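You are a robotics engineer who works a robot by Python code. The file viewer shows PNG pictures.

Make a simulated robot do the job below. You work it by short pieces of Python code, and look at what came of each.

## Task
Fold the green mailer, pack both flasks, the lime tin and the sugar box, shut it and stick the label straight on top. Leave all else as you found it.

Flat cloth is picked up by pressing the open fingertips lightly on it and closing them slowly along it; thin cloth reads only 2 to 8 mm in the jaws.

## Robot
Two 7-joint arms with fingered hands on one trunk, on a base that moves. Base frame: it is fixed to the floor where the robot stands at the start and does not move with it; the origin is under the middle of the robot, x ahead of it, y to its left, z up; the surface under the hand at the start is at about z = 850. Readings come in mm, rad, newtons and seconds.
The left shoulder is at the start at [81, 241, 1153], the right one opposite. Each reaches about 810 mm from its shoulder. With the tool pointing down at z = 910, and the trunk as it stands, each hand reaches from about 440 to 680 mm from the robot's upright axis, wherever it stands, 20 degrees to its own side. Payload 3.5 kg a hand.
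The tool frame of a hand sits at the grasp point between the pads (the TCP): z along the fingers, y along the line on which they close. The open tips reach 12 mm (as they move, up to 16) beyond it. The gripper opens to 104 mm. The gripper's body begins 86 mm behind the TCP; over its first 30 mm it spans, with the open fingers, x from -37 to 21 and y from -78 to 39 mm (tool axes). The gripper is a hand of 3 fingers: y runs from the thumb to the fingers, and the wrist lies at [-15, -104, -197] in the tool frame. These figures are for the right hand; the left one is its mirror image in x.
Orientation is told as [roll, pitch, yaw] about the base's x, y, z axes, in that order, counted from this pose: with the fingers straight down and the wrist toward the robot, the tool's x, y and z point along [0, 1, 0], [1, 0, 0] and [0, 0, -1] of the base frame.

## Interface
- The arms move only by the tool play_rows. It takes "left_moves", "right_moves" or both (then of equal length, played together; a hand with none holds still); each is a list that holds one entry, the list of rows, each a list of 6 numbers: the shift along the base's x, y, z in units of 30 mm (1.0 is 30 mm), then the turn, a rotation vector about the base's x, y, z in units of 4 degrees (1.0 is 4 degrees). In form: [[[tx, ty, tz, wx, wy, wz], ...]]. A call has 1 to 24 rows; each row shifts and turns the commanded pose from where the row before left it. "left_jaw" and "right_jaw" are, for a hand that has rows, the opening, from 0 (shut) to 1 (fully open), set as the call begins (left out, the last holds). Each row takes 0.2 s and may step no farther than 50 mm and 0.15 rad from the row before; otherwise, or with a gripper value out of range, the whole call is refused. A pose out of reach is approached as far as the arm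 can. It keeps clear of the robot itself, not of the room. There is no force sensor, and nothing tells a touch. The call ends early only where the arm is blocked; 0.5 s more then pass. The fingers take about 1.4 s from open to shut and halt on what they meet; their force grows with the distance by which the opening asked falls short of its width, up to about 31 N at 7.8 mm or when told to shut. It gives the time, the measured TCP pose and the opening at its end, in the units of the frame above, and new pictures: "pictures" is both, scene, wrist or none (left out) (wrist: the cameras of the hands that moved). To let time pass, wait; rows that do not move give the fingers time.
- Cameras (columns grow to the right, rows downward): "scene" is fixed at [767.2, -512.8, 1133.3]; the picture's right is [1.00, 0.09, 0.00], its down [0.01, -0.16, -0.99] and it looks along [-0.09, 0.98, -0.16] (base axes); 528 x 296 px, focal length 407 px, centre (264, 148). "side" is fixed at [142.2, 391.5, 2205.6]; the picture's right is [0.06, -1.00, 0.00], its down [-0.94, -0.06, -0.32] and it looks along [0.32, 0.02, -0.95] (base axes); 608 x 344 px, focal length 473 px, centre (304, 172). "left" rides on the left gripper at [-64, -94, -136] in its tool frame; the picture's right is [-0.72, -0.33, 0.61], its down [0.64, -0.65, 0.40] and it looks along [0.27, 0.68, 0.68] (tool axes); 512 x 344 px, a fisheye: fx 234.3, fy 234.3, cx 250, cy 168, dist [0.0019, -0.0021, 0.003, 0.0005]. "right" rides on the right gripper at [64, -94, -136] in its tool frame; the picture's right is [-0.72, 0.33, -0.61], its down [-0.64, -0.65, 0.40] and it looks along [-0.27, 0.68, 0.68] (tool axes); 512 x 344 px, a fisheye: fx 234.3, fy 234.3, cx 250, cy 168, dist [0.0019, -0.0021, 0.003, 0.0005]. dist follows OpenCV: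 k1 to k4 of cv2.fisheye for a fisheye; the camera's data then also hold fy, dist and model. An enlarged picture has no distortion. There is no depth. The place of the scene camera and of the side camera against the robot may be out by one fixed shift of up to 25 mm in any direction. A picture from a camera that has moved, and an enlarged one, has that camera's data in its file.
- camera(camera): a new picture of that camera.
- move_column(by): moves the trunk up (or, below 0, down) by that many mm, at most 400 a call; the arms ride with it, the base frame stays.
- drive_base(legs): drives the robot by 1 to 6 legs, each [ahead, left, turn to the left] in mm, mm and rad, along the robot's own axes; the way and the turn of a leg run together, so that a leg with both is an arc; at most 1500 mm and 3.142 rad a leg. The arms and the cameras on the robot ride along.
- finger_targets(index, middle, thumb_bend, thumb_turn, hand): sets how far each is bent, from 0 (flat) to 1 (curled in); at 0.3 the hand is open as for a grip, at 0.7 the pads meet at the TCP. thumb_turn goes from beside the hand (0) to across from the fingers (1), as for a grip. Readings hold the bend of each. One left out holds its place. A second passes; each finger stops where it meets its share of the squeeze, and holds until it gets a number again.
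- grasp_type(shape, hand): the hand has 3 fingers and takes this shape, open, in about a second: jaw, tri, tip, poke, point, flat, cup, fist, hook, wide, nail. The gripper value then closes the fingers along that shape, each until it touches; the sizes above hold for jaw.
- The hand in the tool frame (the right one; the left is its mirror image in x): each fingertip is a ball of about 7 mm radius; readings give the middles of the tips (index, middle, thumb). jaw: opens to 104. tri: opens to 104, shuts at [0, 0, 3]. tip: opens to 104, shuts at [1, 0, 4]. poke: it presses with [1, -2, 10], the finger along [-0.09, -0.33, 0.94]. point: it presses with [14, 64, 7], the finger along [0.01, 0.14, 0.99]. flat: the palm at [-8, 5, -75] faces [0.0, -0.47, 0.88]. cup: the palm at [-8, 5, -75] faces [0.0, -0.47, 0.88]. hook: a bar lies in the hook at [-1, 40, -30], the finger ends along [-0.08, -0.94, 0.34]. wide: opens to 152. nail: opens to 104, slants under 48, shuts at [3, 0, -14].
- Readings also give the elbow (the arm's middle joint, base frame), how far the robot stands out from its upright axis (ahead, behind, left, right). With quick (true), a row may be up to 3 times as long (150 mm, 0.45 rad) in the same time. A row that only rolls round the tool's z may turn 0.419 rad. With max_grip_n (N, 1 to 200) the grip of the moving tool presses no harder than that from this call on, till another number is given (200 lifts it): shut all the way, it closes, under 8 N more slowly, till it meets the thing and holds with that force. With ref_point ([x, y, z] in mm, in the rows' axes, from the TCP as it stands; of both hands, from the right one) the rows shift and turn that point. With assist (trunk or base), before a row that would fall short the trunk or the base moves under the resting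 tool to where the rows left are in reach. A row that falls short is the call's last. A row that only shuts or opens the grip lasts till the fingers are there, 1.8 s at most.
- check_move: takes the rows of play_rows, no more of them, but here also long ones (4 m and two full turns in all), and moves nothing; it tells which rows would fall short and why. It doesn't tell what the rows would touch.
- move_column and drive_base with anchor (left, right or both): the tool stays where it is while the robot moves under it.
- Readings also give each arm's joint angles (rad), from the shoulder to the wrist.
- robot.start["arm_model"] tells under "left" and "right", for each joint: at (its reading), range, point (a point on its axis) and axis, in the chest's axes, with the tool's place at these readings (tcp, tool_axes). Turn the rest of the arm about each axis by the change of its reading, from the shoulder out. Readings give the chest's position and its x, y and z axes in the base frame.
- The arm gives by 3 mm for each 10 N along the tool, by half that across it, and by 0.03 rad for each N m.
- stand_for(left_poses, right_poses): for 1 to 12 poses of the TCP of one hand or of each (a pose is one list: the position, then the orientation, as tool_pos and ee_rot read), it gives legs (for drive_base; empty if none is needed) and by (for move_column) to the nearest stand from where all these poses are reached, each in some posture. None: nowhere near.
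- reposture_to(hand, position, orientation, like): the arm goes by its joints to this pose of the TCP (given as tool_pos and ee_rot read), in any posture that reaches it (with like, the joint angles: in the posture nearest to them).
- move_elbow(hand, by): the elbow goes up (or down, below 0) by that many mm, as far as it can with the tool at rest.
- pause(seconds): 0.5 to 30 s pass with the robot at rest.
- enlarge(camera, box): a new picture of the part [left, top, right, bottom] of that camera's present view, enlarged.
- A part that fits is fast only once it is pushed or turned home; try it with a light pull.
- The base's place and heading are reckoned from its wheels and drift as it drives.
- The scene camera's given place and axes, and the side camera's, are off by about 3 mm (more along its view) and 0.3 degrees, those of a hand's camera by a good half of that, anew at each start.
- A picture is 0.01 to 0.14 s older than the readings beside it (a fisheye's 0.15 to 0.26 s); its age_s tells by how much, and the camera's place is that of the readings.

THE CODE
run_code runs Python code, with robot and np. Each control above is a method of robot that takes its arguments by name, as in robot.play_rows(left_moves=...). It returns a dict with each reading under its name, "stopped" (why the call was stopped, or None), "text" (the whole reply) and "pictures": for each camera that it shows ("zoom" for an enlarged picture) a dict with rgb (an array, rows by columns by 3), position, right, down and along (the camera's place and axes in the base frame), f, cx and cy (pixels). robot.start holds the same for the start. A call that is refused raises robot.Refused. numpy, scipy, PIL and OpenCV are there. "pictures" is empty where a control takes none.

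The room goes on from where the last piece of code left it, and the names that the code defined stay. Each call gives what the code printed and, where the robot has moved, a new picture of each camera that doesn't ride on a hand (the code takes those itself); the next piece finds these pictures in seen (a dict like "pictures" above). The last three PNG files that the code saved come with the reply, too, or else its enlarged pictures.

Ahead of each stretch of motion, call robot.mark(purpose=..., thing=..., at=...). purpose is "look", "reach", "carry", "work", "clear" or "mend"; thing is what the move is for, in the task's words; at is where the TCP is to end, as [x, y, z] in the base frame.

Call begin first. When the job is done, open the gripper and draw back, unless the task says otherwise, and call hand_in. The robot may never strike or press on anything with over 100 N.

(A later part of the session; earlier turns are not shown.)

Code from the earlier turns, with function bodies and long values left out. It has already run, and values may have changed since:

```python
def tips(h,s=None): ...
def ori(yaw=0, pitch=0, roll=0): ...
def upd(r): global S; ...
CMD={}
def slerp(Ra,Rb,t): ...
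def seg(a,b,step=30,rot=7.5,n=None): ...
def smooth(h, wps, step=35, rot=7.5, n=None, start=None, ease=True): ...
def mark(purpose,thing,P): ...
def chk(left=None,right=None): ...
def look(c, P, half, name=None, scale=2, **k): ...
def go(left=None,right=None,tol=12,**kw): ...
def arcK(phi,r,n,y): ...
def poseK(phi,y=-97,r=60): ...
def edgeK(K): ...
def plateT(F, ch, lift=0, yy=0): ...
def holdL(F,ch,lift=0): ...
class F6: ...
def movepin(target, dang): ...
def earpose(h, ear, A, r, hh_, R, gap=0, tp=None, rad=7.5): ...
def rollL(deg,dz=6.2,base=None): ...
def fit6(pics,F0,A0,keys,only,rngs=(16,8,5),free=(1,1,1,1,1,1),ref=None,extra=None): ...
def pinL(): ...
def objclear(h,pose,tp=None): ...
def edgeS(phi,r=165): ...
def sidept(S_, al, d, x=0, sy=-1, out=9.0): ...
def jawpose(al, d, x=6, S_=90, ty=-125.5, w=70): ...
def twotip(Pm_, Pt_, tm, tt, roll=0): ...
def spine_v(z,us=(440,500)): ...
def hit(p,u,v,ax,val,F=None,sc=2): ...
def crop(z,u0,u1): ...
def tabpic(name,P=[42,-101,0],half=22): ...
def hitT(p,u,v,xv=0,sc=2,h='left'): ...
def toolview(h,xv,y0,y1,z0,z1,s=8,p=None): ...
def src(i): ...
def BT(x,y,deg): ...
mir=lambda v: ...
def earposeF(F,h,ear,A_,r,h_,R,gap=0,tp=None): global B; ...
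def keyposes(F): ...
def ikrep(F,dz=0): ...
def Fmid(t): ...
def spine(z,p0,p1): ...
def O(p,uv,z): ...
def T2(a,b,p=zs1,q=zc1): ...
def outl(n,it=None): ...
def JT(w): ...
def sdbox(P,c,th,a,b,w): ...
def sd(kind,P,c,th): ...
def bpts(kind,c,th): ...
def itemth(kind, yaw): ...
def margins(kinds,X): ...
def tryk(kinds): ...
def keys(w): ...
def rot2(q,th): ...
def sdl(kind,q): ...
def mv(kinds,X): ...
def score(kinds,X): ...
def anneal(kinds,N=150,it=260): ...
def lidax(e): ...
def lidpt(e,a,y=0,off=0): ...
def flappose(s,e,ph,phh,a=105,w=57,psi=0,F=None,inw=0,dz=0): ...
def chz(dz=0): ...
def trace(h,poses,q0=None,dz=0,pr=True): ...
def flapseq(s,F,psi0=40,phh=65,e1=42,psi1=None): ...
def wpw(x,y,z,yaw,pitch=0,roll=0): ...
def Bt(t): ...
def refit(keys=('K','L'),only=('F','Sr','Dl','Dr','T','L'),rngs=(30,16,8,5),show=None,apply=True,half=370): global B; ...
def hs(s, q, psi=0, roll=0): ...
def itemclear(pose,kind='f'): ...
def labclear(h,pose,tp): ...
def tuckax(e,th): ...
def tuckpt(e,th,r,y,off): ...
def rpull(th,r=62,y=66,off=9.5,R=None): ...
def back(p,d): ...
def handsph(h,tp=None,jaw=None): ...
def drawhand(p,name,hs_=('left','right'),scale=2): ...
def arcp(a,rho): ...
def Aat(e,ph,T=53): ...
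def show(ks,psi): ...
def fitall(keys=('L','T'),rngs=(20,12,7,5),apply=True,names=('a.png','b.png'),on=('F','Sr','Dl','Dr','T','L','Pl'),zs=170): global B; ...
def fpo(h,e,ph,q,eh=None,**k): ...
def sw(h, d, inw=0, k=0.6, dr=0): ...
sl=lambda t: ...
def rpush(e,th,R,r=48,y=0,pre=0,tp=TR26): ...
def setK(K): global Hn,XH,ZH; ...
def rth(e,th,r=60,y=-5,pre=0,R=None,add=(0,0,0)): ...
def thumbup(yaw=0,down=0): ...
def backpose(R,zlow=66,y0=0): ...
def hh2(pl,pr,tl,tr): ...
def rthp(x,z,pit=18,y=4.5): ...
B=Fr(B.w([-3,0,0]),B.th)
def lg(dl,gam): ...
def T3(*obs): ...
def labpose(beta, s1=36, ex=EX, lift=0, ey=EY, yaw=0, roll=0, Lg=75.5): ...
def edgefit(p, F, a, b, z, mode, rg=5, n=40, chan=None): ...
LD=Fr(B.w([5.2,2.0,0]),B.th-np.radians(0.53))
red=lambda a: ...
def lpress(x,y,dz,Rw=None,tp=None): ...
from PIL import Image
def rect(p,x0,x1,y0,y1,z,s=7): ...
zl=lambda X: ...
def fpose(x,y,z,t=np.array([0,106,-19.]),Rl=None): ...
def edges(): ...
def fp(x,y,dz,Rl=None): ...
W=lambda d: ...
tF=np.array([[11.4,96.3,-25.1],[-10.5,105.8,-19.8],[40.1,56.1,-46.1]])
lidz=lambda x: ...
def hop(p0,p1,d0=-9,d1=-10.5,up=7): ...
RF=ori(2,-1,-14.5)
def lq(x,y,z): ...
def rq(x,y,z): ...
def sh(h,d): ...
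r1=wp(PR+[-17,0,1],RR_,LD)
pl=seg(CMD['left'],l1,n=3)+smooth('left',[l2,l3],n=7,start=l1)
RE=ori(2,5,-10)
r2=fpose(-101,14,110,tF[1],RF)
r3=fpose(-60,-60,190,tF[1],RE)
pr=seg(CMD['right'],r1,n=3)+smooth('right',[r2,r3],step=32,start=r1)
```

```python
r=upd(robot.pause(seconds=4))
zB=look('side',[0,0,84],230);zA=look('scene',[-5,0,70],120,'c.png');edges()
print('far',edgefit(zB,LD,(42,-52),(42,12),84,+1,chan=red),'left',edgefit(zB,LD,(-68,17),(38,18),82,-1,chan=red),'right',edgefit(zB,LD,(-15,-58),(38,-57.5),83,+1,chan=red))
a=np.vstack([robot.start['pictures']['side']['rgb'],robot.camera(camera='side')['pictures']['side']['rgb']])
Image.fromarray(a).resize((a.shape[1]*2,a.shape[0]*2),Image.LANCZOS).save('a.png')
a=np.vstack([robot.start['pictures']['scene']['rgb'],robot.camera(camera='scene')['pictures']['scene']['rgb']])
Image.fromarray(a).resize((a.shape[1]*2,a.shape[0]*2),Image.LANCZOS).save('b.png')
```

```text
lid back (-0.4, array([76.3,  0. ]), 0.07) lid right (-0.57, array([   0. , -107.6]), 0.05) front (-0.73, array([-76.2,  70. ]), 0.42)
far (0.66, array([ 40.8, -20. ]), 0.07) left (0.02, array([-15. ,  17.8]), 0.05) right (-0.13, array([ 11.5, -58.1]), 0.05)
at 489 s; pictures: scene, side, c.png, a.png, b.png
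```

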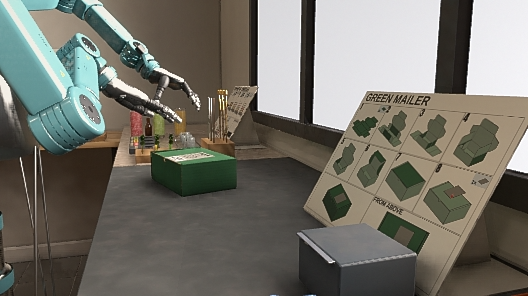

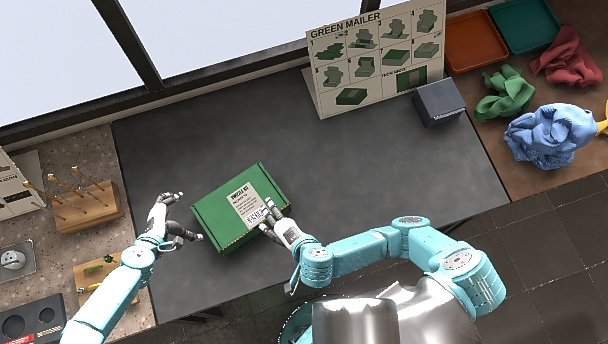

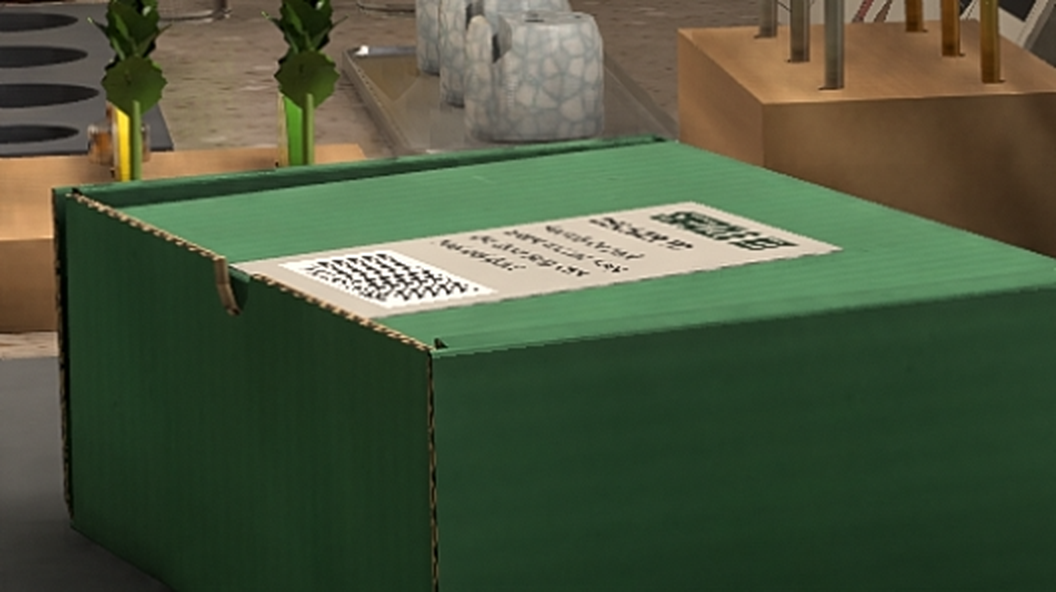

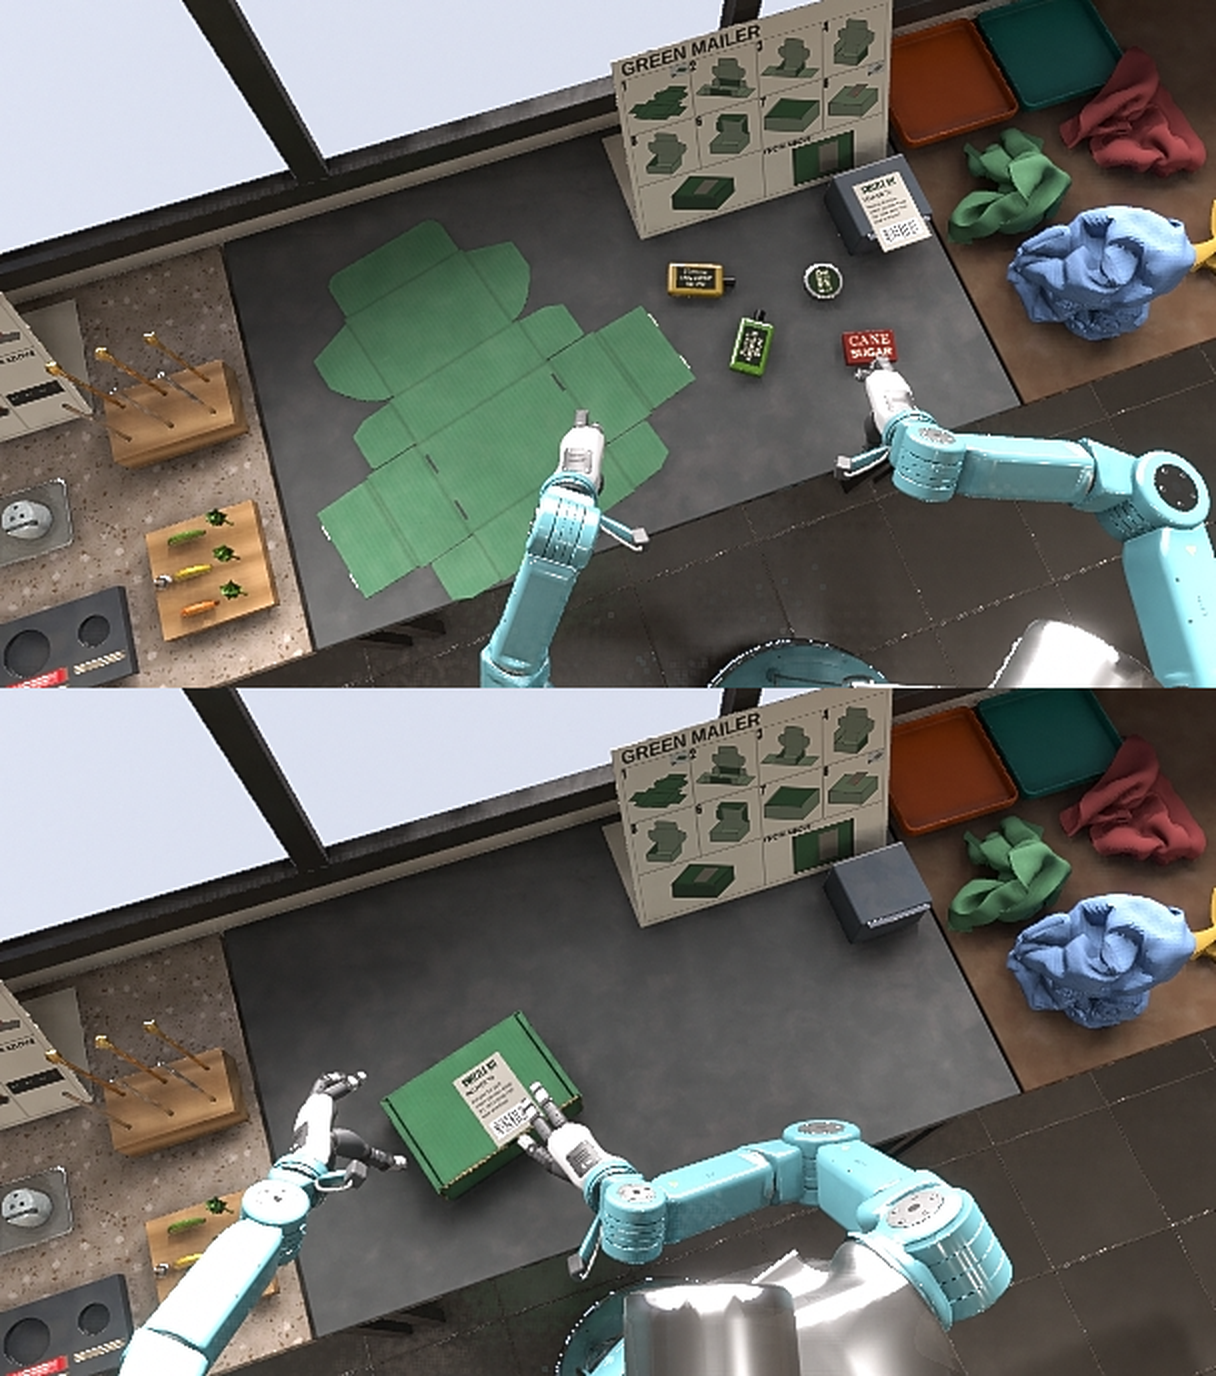

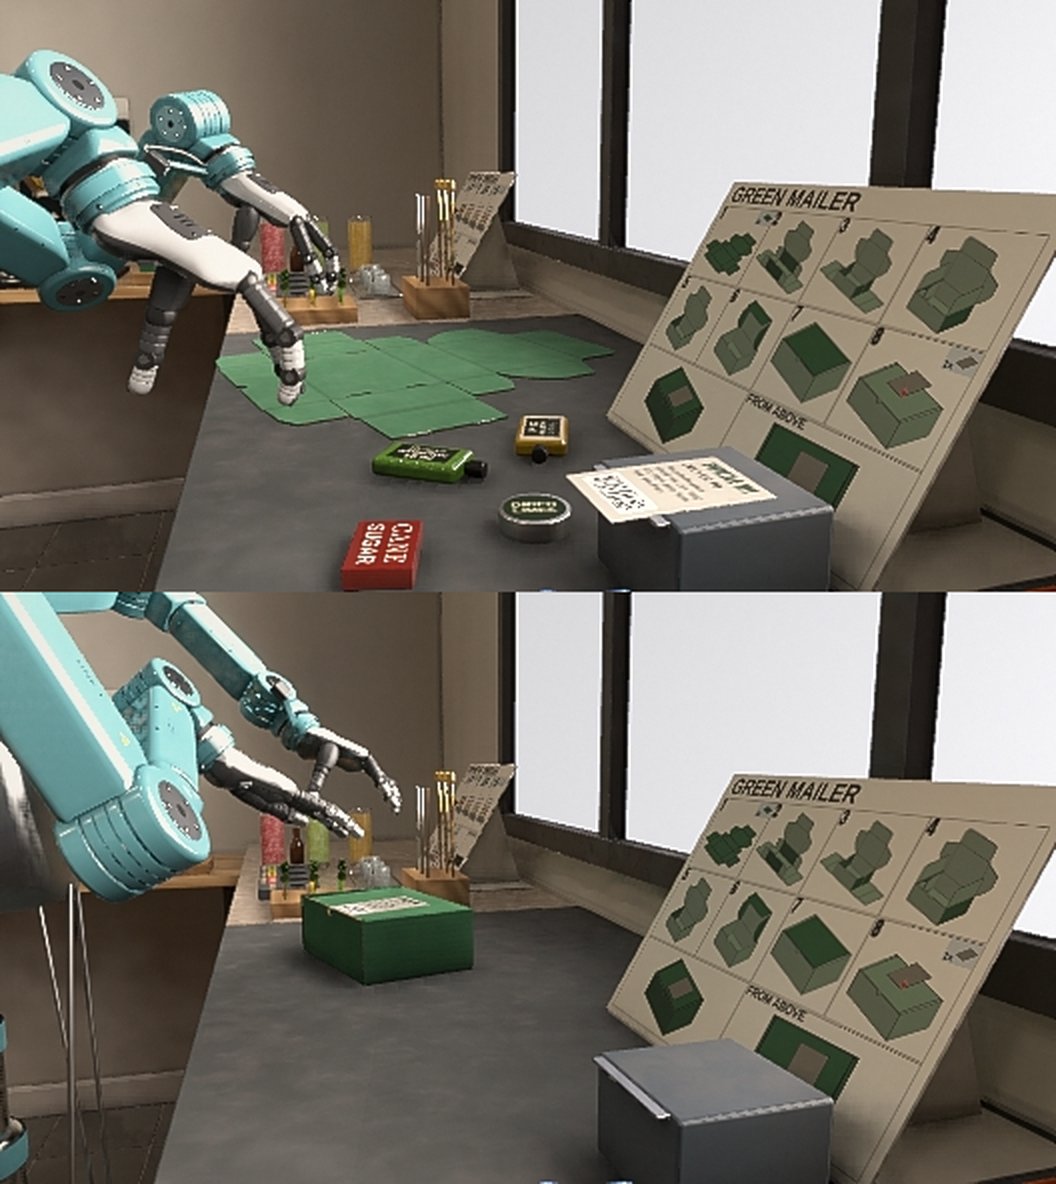

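Request:
hand_in()

```text
Handed in.
```

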